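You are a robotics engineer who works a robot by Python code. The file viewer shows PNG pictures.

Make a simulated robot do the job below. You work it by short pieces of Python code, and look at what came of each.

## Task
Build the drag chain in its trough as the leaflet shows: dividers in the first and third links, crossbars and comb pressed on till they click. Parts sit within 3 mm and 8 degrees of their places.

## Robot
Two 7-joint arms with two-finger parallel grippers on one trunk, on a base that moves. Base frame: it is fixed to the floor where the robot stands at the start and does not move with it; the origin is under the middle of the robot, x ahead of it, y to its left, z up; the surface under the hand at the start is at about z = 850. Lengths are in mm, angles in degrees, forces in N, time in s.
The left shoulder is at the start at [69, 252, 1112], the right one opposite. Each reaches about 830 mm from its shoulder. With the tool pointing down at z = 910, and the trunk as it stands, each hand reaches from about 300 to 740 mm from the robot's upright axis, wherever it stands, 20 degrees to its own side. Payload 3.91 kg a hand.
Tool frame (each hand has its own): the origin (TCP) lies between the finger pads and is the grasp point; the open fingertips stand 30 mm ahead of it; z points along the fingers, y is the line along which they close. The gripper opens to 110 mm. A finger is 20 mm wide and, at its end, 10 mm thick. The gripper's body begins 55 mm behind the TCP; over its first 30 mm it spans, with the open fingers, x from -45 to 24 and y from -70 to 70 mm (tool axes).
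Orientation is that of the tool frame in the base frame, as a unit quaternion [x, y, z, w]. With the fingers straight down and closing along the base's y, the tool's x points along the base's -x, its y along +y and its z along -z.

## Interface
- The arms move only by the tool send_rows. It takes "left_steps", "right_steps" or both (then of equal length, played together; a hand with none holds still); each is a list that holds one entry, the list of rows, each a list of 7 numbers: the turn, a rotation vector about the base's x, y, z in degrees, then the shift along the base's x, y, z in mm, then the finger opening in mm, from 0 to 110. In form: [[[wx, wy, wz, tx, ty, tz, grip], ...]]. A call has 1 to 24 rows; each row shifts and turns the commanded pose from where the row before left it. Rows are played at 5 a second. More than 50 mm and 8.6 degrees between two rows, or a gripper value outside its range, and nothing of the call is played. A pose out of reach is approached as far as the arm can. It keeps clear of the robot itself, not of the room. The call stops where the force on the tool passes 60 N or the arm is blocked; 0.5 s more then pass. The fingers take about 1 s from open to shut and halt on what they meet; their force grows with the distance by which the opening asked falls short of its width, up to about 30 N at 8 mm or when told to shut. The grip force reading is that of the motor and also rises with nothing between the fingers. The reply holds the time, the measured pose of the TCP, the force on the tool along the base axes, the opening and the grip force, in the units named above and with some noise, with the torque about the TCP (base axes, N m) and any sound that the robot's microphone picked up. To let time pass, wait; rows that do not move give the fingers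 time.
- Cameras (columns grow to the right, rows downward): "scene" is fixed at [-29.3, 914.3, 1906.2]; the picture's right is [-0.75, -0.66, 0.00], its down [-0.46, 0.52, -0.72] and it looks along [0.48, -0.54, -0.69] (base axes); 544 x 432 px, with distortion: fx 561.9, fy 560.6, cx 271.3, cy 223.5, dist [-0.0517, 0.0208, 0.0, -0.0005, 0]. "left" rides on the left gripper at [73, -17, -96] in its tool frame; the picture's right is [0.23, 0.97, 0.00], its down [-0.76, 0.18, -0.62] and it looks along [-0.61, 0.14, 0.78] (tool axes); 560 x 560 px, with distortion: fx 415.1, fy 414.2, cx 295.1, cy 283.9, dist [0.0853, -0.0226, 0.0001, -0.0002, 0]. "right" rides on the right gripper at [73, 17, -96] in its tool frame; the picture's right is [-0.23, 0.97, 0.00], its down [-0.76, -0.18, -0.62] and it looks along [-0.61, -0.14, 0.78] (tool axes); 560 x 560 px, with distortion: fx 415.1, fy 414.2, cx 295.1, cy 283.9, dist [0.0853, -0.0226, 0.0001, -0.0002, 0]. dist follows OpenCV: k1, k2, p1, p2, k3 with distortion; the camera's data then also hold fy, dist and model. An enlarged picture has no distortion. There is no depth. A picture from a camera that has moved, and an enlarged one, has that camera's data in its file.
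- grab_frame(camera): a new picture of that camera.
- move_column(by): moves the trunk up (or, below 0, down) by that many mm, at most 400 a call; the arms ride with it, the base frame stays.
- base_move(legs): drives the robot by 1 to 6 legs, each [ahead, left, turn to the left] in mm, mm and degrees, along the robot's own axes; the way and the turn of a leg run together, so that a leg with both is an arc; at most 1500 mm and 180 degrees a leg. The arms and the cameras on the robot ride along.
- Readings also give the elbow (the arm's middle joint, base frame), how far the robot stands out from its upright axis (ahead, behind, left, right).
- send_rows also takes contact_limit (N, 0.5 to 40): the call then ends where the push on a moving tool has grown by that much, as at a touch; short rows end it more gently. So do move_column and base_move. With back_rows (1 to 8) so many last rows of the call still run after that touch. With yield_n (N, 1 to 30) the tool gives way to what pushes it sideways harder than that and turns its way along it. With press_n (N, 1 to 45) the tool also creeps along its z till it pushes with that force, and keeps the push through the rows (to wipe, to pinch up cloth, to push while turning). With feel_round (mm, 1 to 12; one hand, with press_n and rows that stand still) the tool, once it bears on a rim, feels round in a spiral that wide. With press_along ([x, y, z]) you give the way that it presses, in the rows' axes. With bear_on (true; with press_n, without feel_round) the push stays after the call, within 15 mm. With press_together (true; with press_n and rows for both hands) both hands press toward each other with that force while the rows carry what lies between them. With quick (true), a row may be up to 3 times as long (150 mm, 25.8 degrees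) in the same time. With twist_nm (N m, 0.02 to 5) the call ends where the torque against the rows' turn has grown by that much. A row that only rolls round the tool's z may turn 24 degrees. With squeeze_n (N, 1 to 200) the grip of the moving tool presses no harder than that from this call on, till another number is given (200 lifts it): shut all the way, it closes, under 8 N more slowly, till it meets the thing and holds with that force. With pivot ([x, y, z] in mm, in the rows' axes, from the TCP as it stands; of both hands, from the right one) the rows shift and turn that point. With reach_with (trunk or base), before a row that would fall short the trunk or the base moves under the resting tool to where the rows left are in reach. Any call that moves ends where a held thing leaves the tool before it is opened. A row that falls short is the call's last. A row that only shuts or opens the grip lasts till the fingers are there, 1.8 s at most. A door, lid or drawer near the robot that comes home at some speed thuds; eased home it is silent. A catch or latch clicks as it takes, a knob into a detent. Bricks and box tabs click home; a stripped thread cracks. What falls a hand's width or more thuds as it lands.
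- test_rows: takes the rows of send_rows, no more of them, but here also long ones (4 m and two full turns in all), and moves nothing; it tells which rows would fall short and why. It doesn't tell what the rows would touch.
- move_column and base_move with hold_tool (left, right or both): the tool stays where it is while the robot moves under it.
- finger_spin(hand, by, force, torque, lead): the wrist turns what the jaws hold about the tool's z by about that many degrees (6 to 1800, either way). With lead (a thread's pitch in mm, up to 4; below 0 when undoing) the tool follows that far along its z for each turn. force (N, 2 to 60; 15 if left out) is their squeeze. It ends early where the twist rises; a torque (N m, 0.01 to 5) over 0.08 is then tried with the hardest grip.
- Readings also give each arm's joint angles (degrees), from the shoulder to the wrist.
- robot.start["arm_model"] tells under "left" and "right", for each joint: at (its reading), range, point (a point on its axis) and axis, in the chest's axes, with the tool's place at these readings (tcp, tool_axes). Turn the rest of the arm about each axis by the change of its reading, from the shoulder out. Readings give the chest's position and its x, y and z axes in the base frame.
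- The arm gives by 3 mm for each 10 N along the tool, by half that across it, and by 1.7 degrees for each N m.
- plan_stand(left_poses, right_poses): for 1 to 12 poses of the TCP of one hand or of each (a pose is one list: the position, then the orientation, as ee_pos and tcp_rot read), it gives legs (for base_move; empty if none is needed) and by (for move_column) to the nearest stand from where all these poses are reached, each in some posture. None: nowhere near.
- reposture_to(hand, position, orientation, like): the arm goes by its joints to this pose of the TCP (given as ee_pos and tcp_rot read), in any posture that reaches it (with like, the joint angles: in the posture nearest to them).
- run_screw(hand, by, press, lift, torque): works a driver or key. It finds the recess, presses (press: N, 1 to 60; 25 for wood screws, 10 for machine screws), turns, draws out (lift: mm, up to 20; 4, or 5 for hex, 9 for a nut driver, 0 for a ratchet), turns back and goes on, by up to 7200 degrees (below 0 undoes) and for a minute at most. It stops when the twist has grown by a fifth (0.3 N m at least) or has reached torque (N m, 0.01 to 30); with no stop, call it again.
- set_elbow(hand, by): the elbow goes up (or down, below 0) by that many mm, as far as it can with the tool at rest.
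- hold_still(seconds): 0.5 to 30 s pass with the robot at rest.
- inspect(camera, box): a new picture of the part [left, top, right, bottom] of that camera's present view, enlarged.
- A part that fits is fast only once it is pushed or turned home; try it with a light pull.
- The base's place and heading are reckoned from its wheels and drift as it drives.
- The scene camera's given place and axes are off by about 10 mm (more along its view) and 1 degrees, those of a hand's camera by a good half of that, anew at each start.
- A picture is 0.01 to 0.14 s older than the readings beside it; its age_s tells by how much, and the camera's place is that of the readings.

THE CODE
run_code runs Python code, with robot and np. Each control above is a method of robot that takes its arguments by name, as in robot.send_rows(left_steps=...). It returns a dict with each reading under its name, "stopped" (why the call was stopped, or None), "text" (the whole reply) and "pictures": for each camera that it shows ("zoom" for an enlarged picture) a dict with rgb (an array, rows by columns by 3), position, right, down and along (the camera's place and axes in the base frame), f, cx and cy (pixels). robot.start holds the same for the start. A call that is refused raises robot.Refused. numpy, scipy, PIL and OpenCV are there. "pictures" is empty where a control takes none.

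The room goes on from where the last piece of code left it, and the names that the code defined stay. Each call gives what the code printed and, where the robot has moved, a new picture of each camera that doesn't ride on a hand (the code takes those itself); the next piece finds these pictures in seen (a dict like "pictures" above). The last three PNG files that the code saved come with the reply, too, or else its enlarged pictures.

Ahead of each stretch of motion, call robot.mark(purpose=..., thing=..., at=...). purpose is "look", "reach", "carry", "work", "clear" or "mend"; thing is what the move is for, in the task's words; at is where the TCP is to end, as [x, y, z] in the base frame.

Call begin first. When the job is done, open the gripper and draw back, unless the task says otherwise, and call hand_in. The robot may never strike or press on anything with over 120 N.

Request:
begin()

```text
The code runs in /workdir/runs/start0.
t: 0.0
left_ee_pos: [485.8, 246.2, 1126.8]
left_tcp_rot: [-0.001, 1.0, -0.001, 0.0]
left_wrist_force: [0.2, -0.1, 0.4]
left_ft_torque: [-0.02, -0.04, 0.0]
left_opening: 110.1
left_grip_force: 0.1
left_joint angles: [131.9, 44.4, -71.9, 97.9, 104.2, -115.2, 58.3]
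left_elbow: [319.6, 467.4, 1179.5]
right_ee_pos: [378.4, -208.4, 1191.9]
right_tcp_rot: [0.001, 1.0, 0.001, 0.0]
right_wrist_force: [-0.3, -0.4, -0.2]
right_ft_torque: [0.01, 0.0, -0.01]
right_opening: 109.9
right_grip_force: 0.1
right_joint angles: [12.2, 142.8, 48.2, 111.0, -37.0, 87.2, -129.5]
right_elbow: [167.8, -435.4, 1372.9]
trunk travel left (down, up): [-376.0, 138.0]
robot x, y, heading: [1.2, -1.2, -0.1]
stands out: [539.0, 299.0, 540.0, 513.0]
chest position: [52.0, 0.4, 1121.6]
chest axes: [[0.8755, 0.0, -0.4832], [0.0, 1.0, 0.0], [0.4832, 0.0, 0.8755]]
at 0 s; pictures: scene
```

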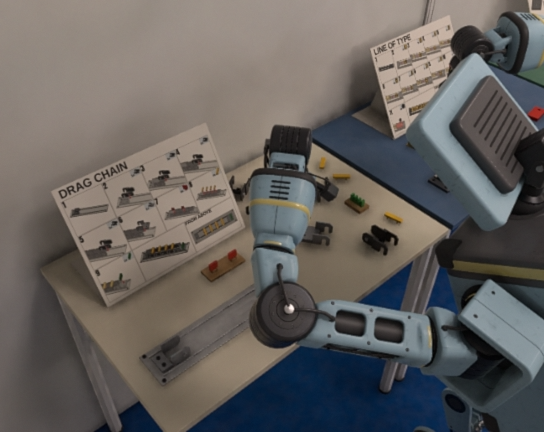

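```python
from PIL import Image
import json
print(robot.start.keys())
print(robot.start['text'])
print(robot.start['arm_model'])
def sv(p,name,scale=1):
    im=Image.fromarray(np.asarray(p['rgb']).astype(np.uint8))
    if scale!=1: im=im.resize((int(im.width*scale),int(im.height*scale)),Image.LANCZOS)
    im.save(name)
r=robot.inspect(camera='scene',box=[45,115,255,315])
print(r['text'])
z=r['pictures']['zoom']; print({k:(v if k!='rgb' else v.shape) for k,v in z.items()})
sv(z,'a.png')
L0=robot.grab_frame(camera='left')['pictures']['left']; sv(L0,'b.png',1.5)
R0=robot.grab_frame(camera='right')['pictures']['right']; sv(R0,'c.png',1.5)
print({k:(v if k!='rgb' else v.shape) for k,v in L0.items()})
```

```text
dict_keys(['stopped', 'text', 't', 'left_ee_pos', 'left_tcp_rot', 'left_wrist_force', 'left_ft_torque', 'left_opening', 'left_grip_force', 'left_joint angles', 'left_elbow', 'right_ee_pos', 'right_tcp_rot', 'right_wrist_force', 'right_ft_torque', 'right_opening', 'right_grip_force', 'right_joint angles', 'right_elbow', 'trunk travel left (down, up)', 'robot x, y, heading', 'stands out', 'chest position', 'chest axes', 'pictures', 'arm_model'])
t: 0.0
left_ee_pos: [485.8, 246.2, 1126.8]
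left_tcp_rot: [-0.001, 1.0, -0.001, 0.0]
left_wrist_force: [0.2, -0.1, 0.4]
left_ft_torque: [-0.02, -0.04, 0.0]
left_opening: 110.1
left_grip_force: 0.1
left_joint angles: [131.9, 44.4, -71.9, 97.9, 104.2, -115.2, 58.3]
left_elbow: [319.6, 467.4, 1179.5]
right_ee_pos: [378.4, -208.4, 1191.9]
right_tcp_rot: [0.001, 1.0, 0.001, 0.0]
right_wrist_force: [-0.3, -0.4, -0.2]
right_ft_torque: [0.01, 0.0, -0.01]
right_opening: 109.9
right_grip_force: 0.1
right_joint angles: [12.2, 142.8, 48.2, 111.0, -37.0, 87.2, -129.5]
right_elbow: [167.8, -435.4, 1372.9]
trunk travel left (down, up): [-376.0, 138.0]
robot x, y, heading: [1.2, -1.2, -0.1]
stands out: [539.0, 299.0, 540.0, 513.0]
chest position: [52.0, 0.4, 1121.6]
chest axes: [[0.8755, 0.0, -0.4832], [0.0, 1.0, 0.0], [0.4832, 0.0, 0.8755]]
{'left': {'at': [131.89, 44.44, -71.92, 97.91, 104.18, -115.17, 58.25], 'range': [[-66.0, 170.0], [-23.0, 147.0], [-147.0, 147.0], [2.0, 144.0], [-164.0, 164.0], [-115.0, 115.0], [-172.0, 172.0]], 'point': [[20.0, 182.0, 0.0], [20.0, 252.0, 0.0], [73.1, 321.9, 47.6], [205.5, 464.7, 178.9], [243.4, 407.1, 255.2], [287.8, 246.5, 381.2], [314.3, 246.5, 333.1]], 'axis': [[0.0, -1.0, 0.0], [-0.6677, 0.0, 0.7444], [-0.5315, -0.7002, -0.4767], [0.7965, -0.2216, -0.5626], [-0.2124, 0.7686, -0.6034], [-0.744, -0.5275, -0.4101], [-0.4831, 0.0006, 0.8756]], 'slides': [False, False, False, False, False, False, False], 'tcp': [379.5, 246.4, 214.9], 'tool_axes': [[-0.8756, -0.0016, -0.4831], [-0.0011, 1.0, -0.0013], [0.4831, -0.0006, -0.8756]]}, 'right': {'at': [12.21, 142.79, 48.16, 110.97, -36.95, 87.18, -129.52], 'range': [[-66.0, 170.0], [-23.0, 147.0], [-147.0, 147.0], [2.0, 144.0], [-164.0, 164.0], [-115.0, 115.0], [-172.0, 172.0]], 'point': [[20.0, -182.0, 0.0], [20.0, -252.0, 0.0], [3.2, -312.4, 77.7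], [-19.3, -435.4, 276.5], [38.9, -370.3, 330.5], [160.1, -209.3, 385.8], [186.7, -209.3, 337.6]], 'axis': [[0.0, -1.0, 0.0], [-0.9774, 0.0, -0.2115], [-0.1684, -0.6047, 0.7784], [-0.8135, 0.5313, 0.2367], [0.5801, 0.7705, 0.2643], [-0.6753, 0.6364, -0.3729], [0.4834, 0.0001, -0.8754]], 'slides': [False, False, False, False, False, False, False], 'tcp': [252.0, -209.3, 219.4], 'tool_axes': [[-0.8754, -0.0001, -0.4834], [-0.0001, 1.0, 0.0], [0.4834, 0.0001, -0.8754]]}}
2.15 times; it has an f, cx and cy of its own
{'position': array([ -29.3,  914.3, 1906.2]), 'right': array([-0.7483, -0.6634,  0.    ]), 'down': array([-0.4584,  0.5171, -0.7228]), 'along': array([ 0.4795, -0.5409, -0.6911]), 'f': 1209.0, 'cx': 535.1, 'cy': 236.0, 'age_s': 0.112, 'rgb': (435, 544, 3)}
{'position': array([ 415.5,  228.8, 1221.5]), 'right': array([-2.301e-01,  9.732e-01, -6.000e-04]), 'down': array([0.7621, 0.1806, 0.6217]), 'along': array([ 0.6052,  0.1427, -0.7832]), 'f': 415.1, 'cx': 295.1, 'cy': 283.9, 'fy': 414.2, 'dist': array([ 0.0853, -0.0226,  0.0001, -0.0002,  0.    ]), 'model': 'radial', 'age_s': 0.043, 'rgb': (560, 560, 3)}
at 0 s; pictures: a.png, b.png, c.png
```

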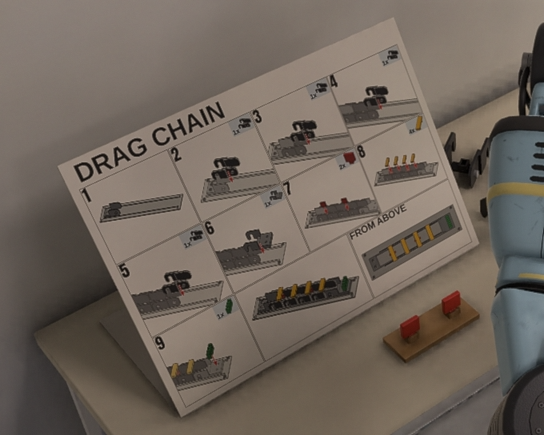

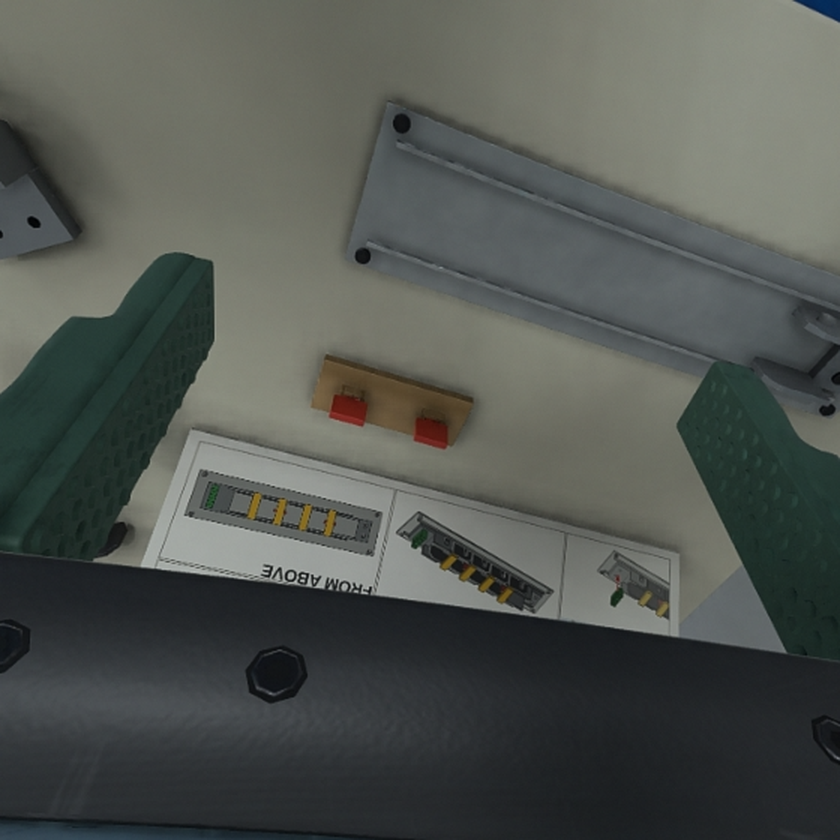

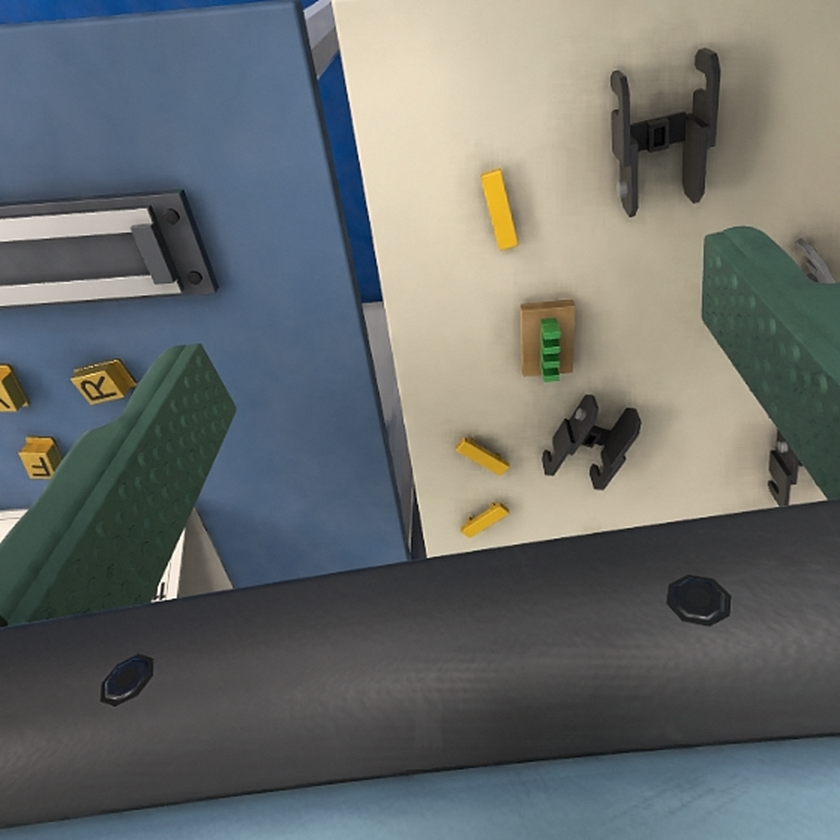

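```python
def zoom(cam,box,name=None,scale=1):
    r=robot.inspect(camera=cam,box=[int(b) for b in box])
    z=r['pictures']['zoom']
    if name: sv(z,name,scale)
    return z
z=zoom('scene',[55,170,145,242],'a.png',2)
z=zoom('scene',[130,135,220,207],'b.png',2)
z=zoom('scene',[75,210,165,282],'c.png',2)
```

```text
at 0 s; pictures: a.png, b.png, c.png
```

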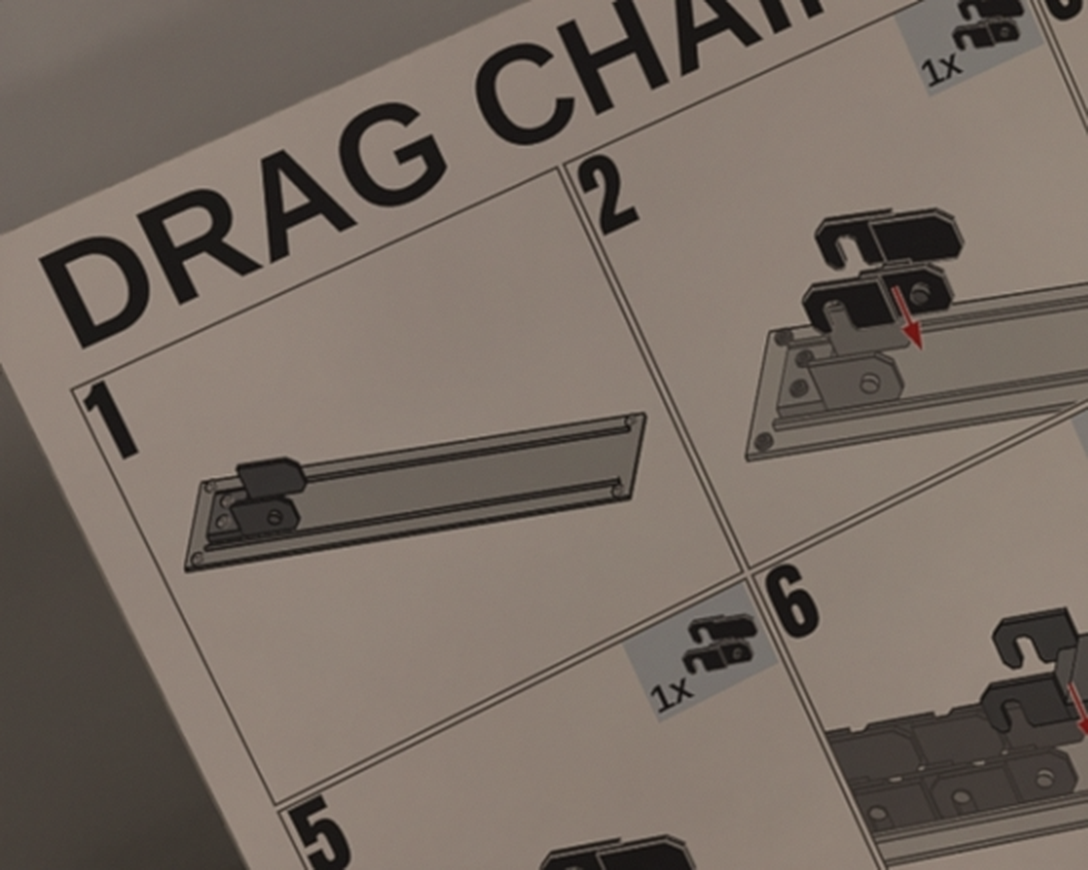

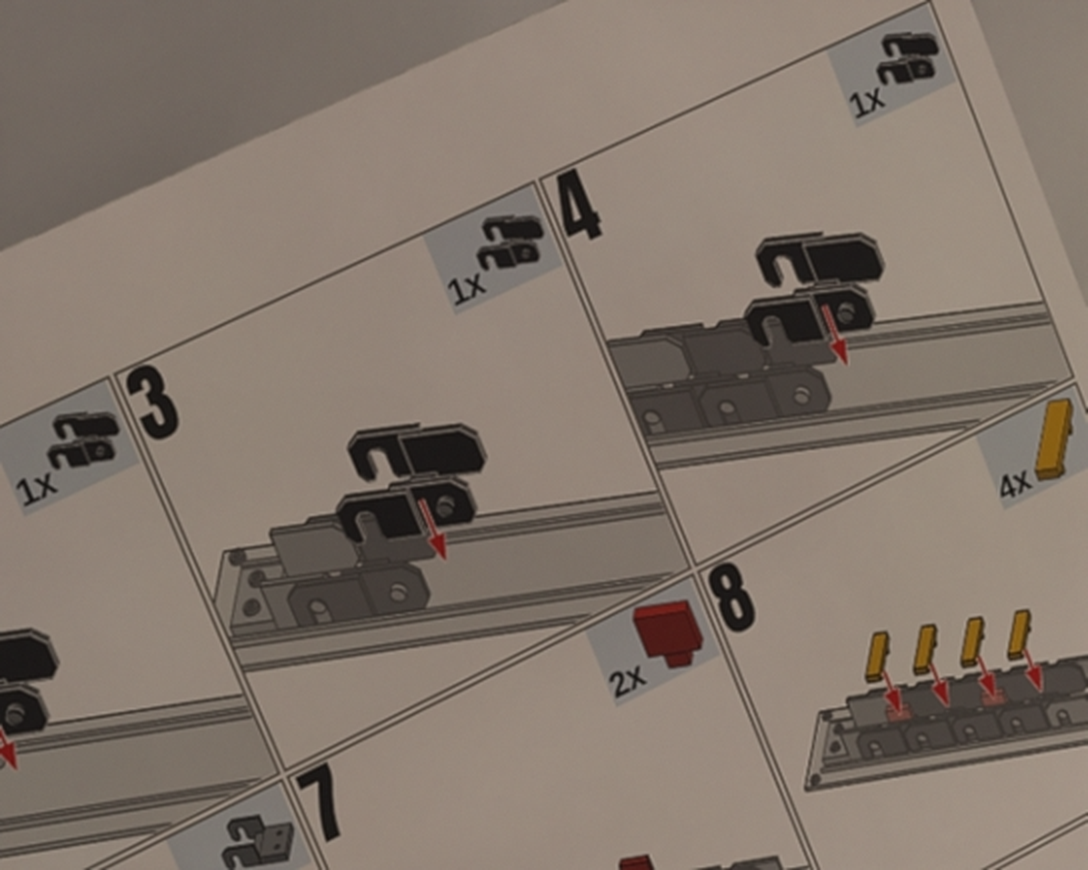

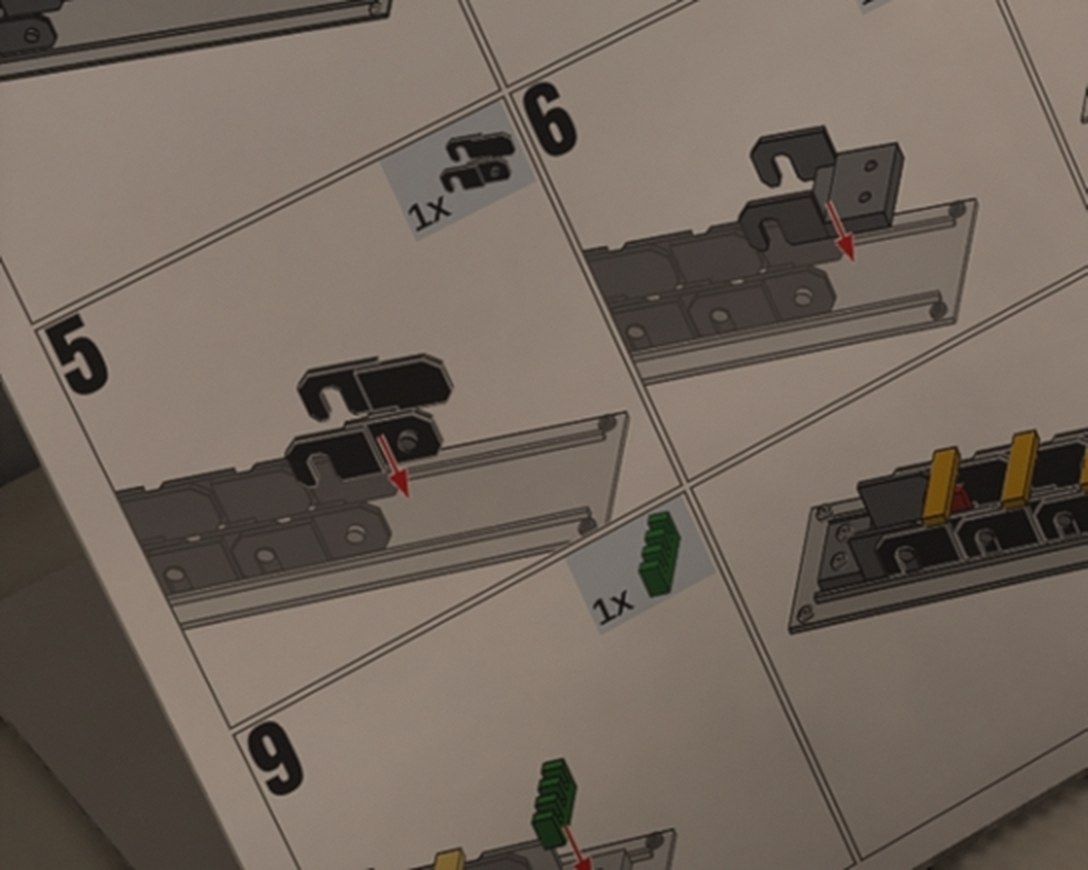

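```python
z=zoom('scene',[150,165,240,237],'a.png',2)
z=zoom('scene',[90,238,180,310],'b.png',2)
z=zoom('scene',[160,195,250,267],'c.png',2)
```

```text
at 0 s; pictures: a.png, b.png, c.png
```

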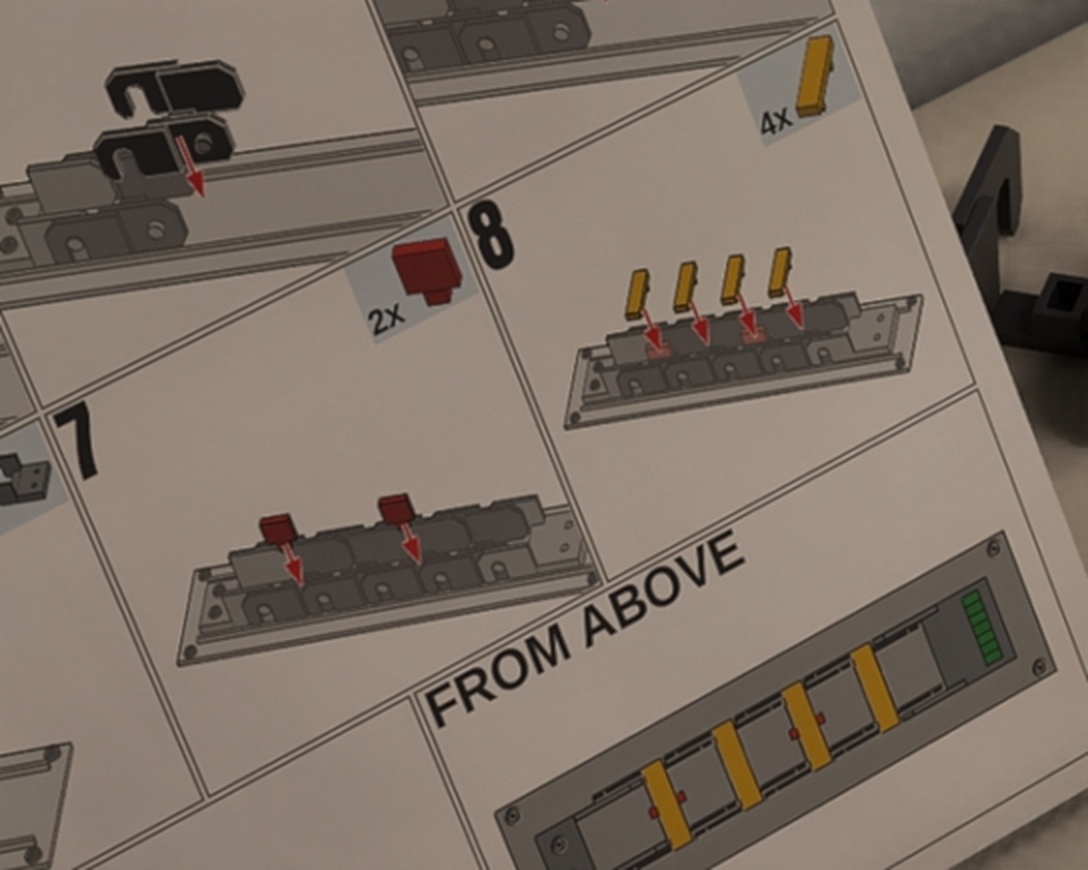

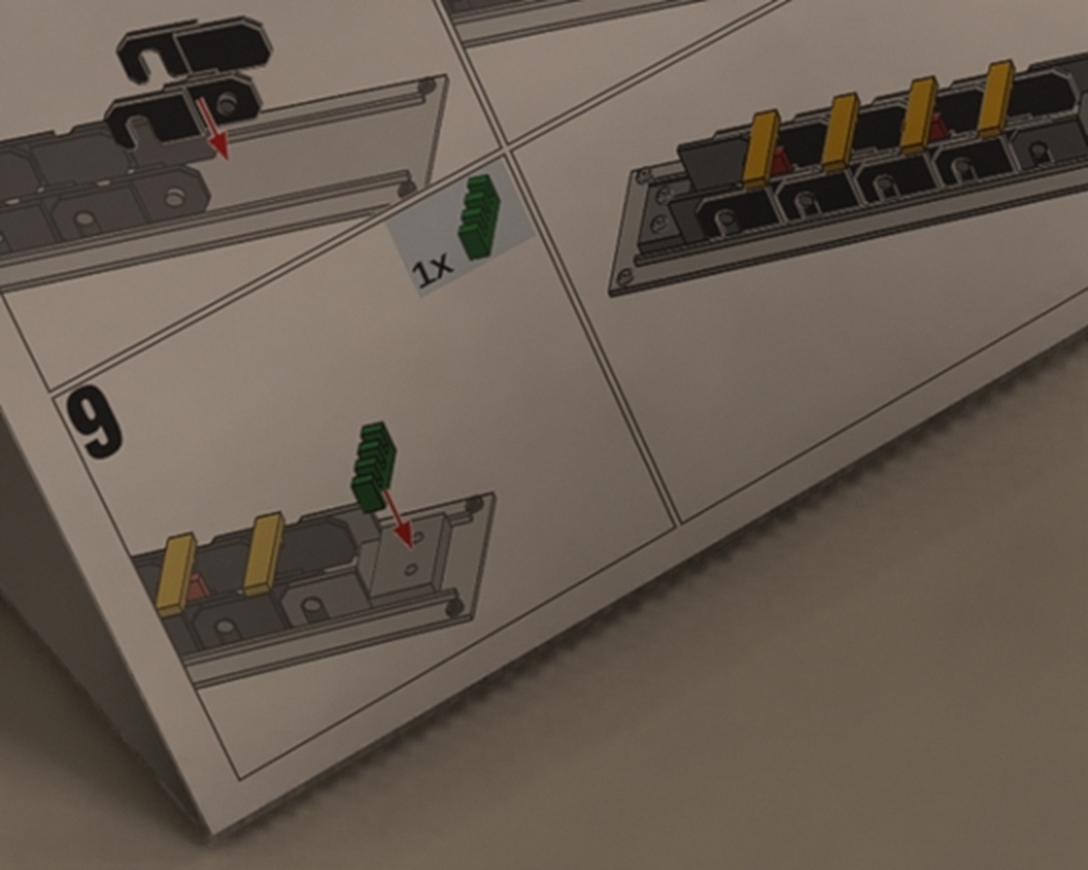

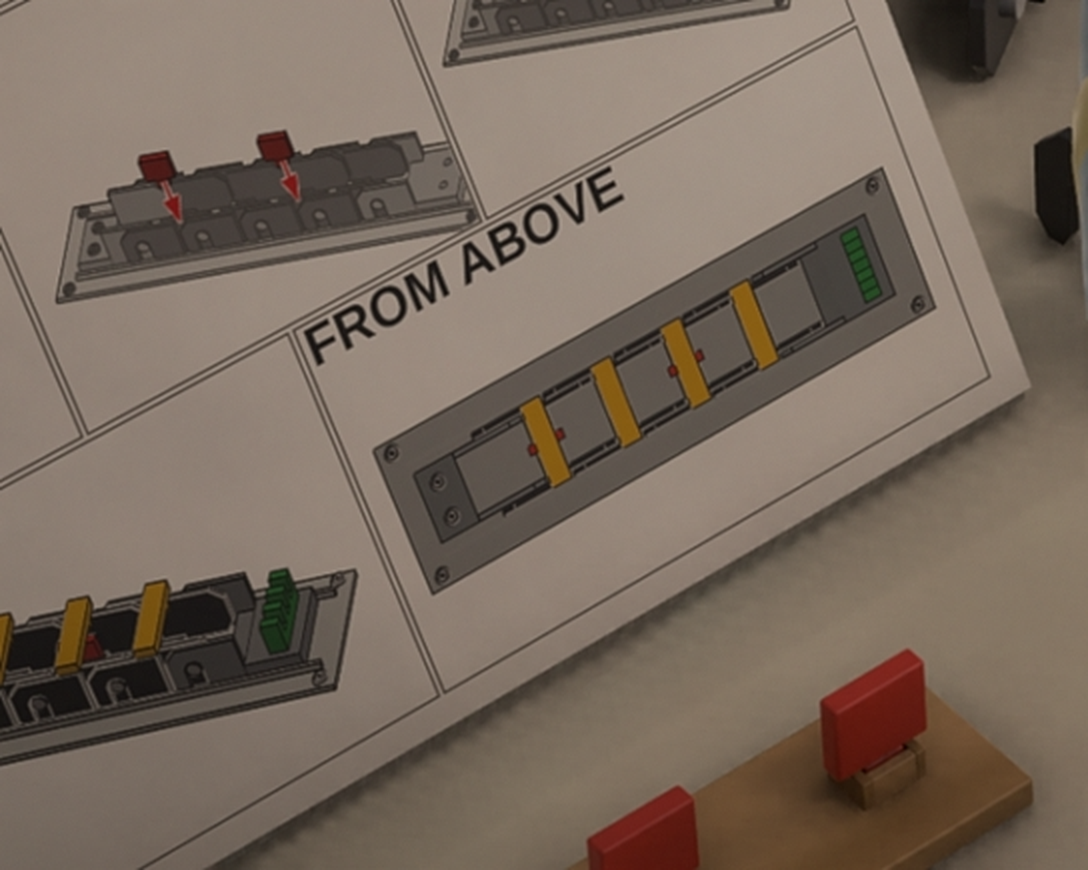

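```python
z=zoom('left',[115,270,265,420],'a.png',2)
z=zoom('left',[255,315,375,435],'b.png',2)
z=zoom('left',[370,345,463,438],'c.png',2)
```

```text
at 0 s; pictures: a.png, b.png, c.png
```

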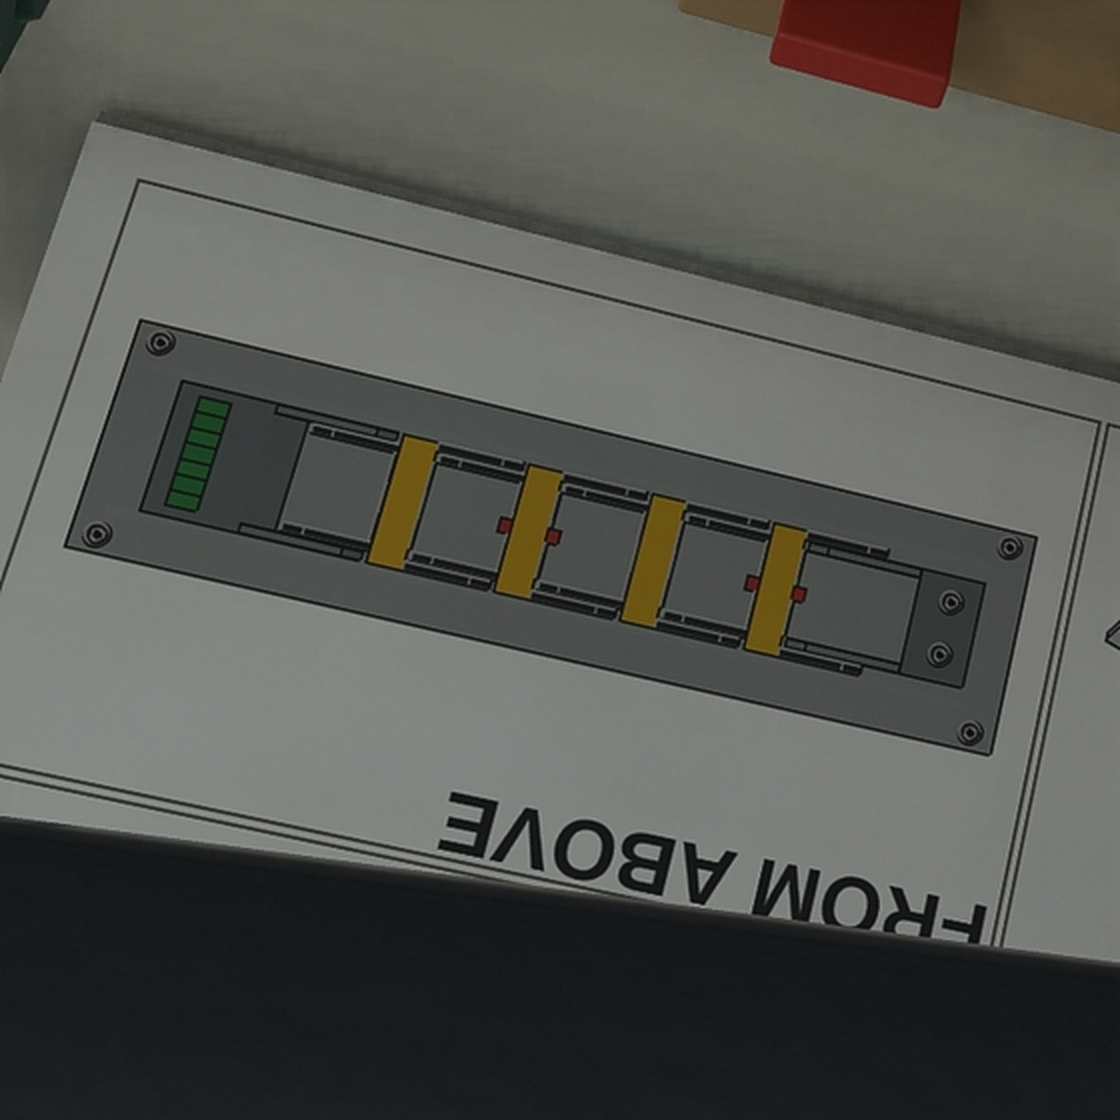

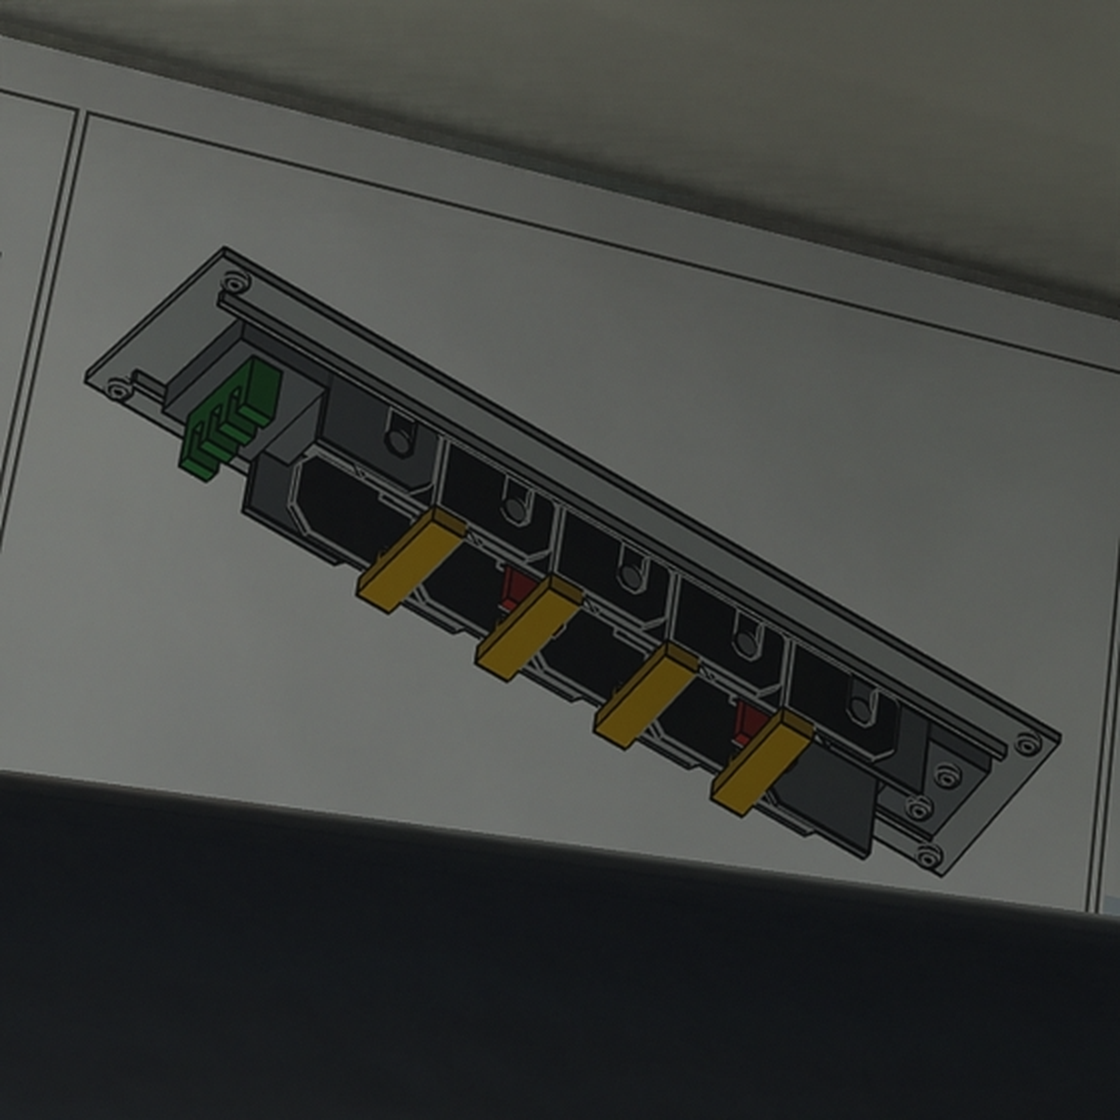

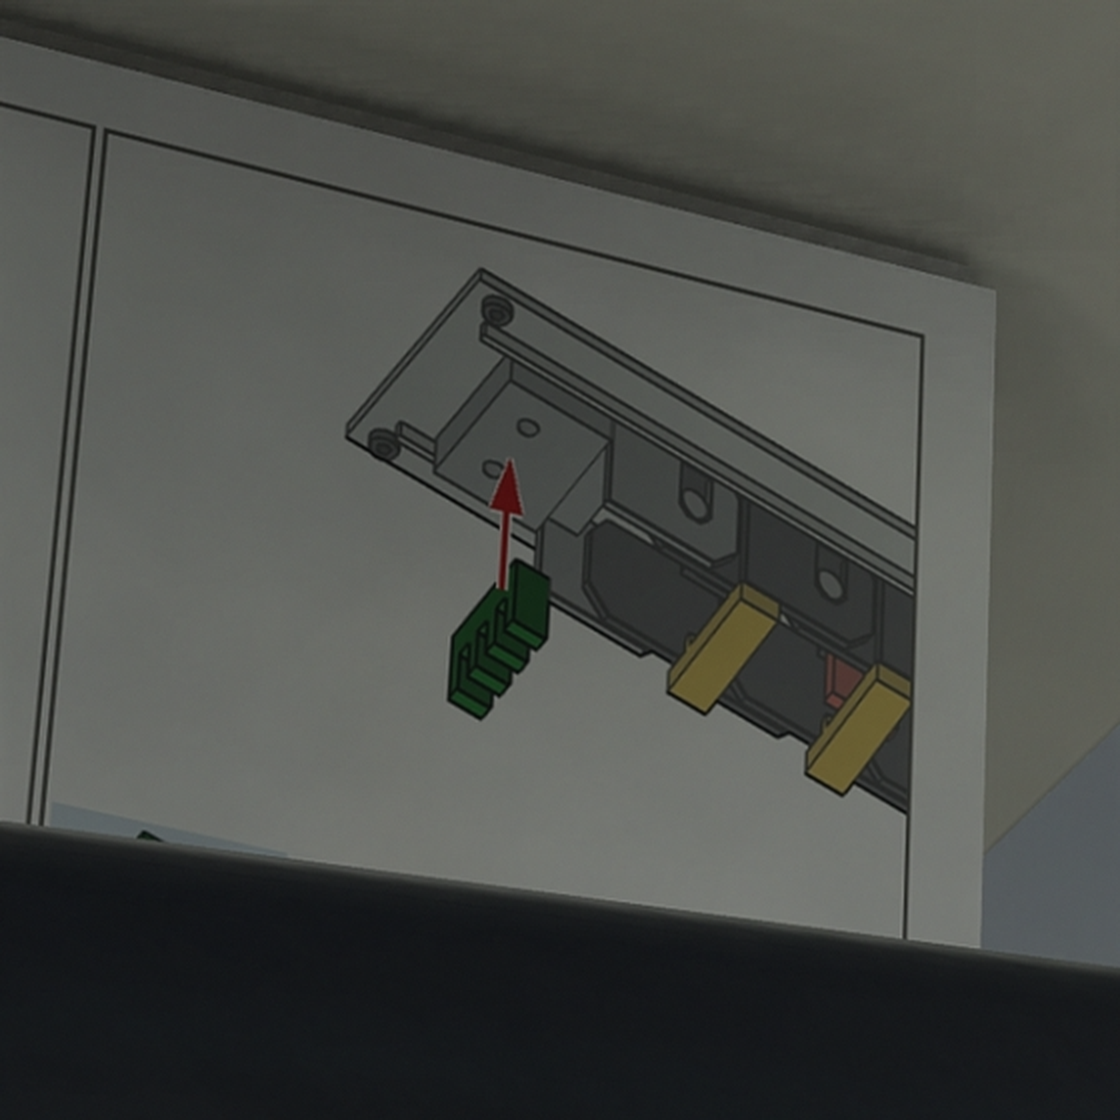

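```python
z=zoom('scene',[290,140,420,270],'a.png',2)
z=zoom('scene',[130,280,270,390],'b.png',2)
z=zoom('right',[395,25,495,150],'c.png',2)
```

```text
at 0 s; pictures: a.png, b.png, c.png
```

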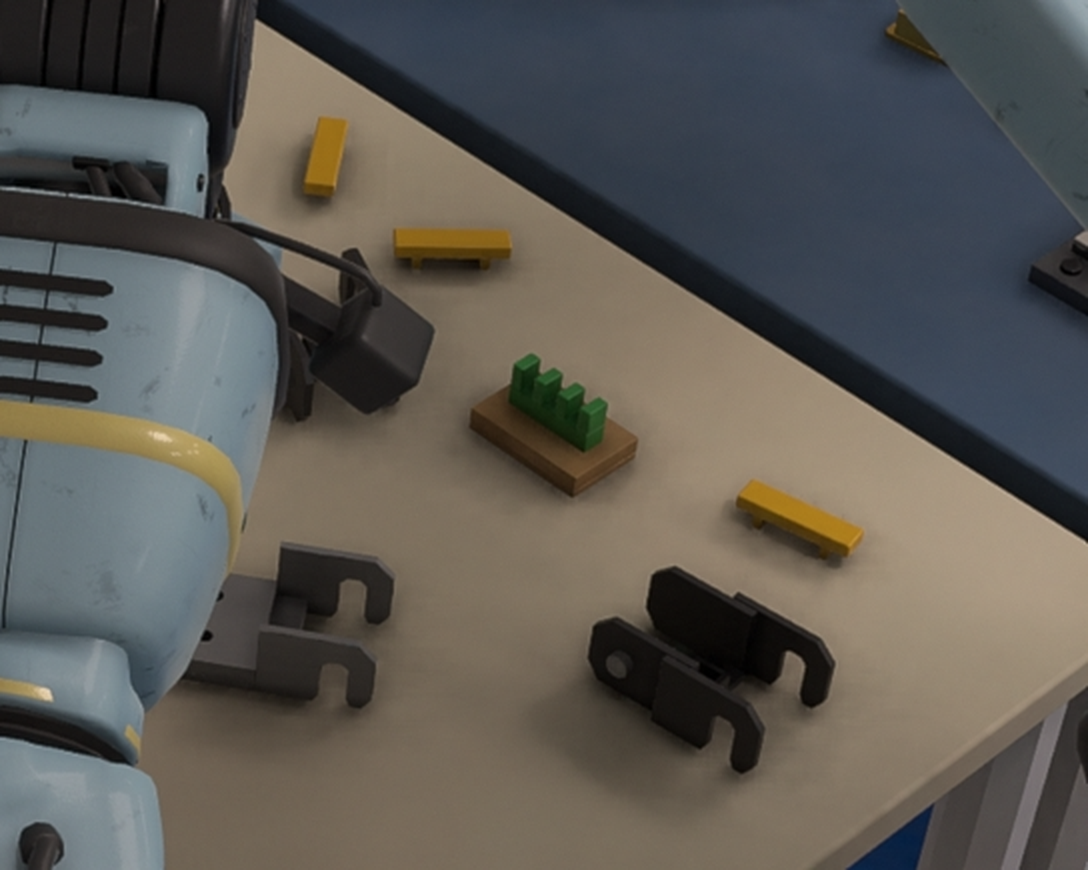

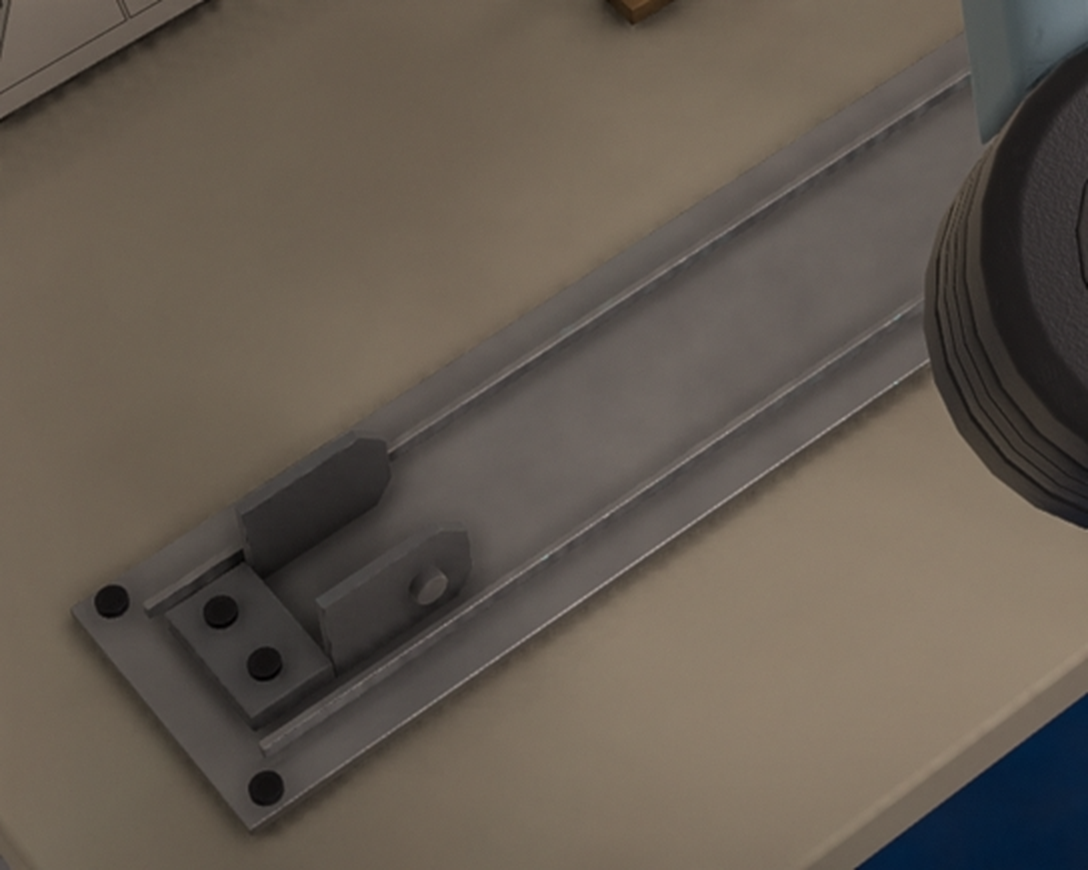

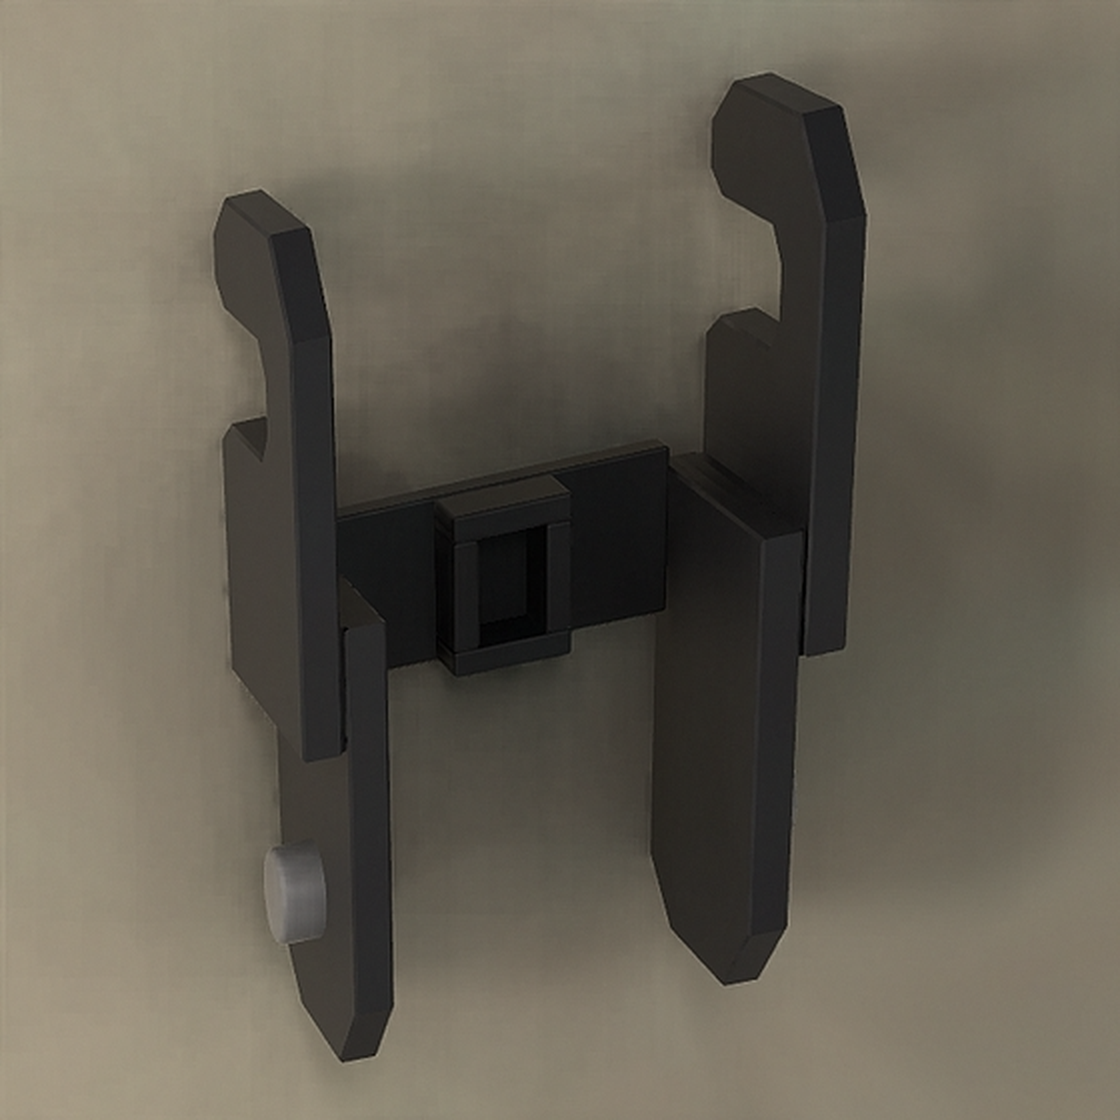

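```python
z=zoom('right',[340,245,440,345],'a.png',2)
z=zoom('right',[275,275,368,368],'b.png',2)
z=zoom('right',[320,180,413,273],'c.png',2)
```

```text
at 0 s; pictures: a.png, b.png, c.png
```

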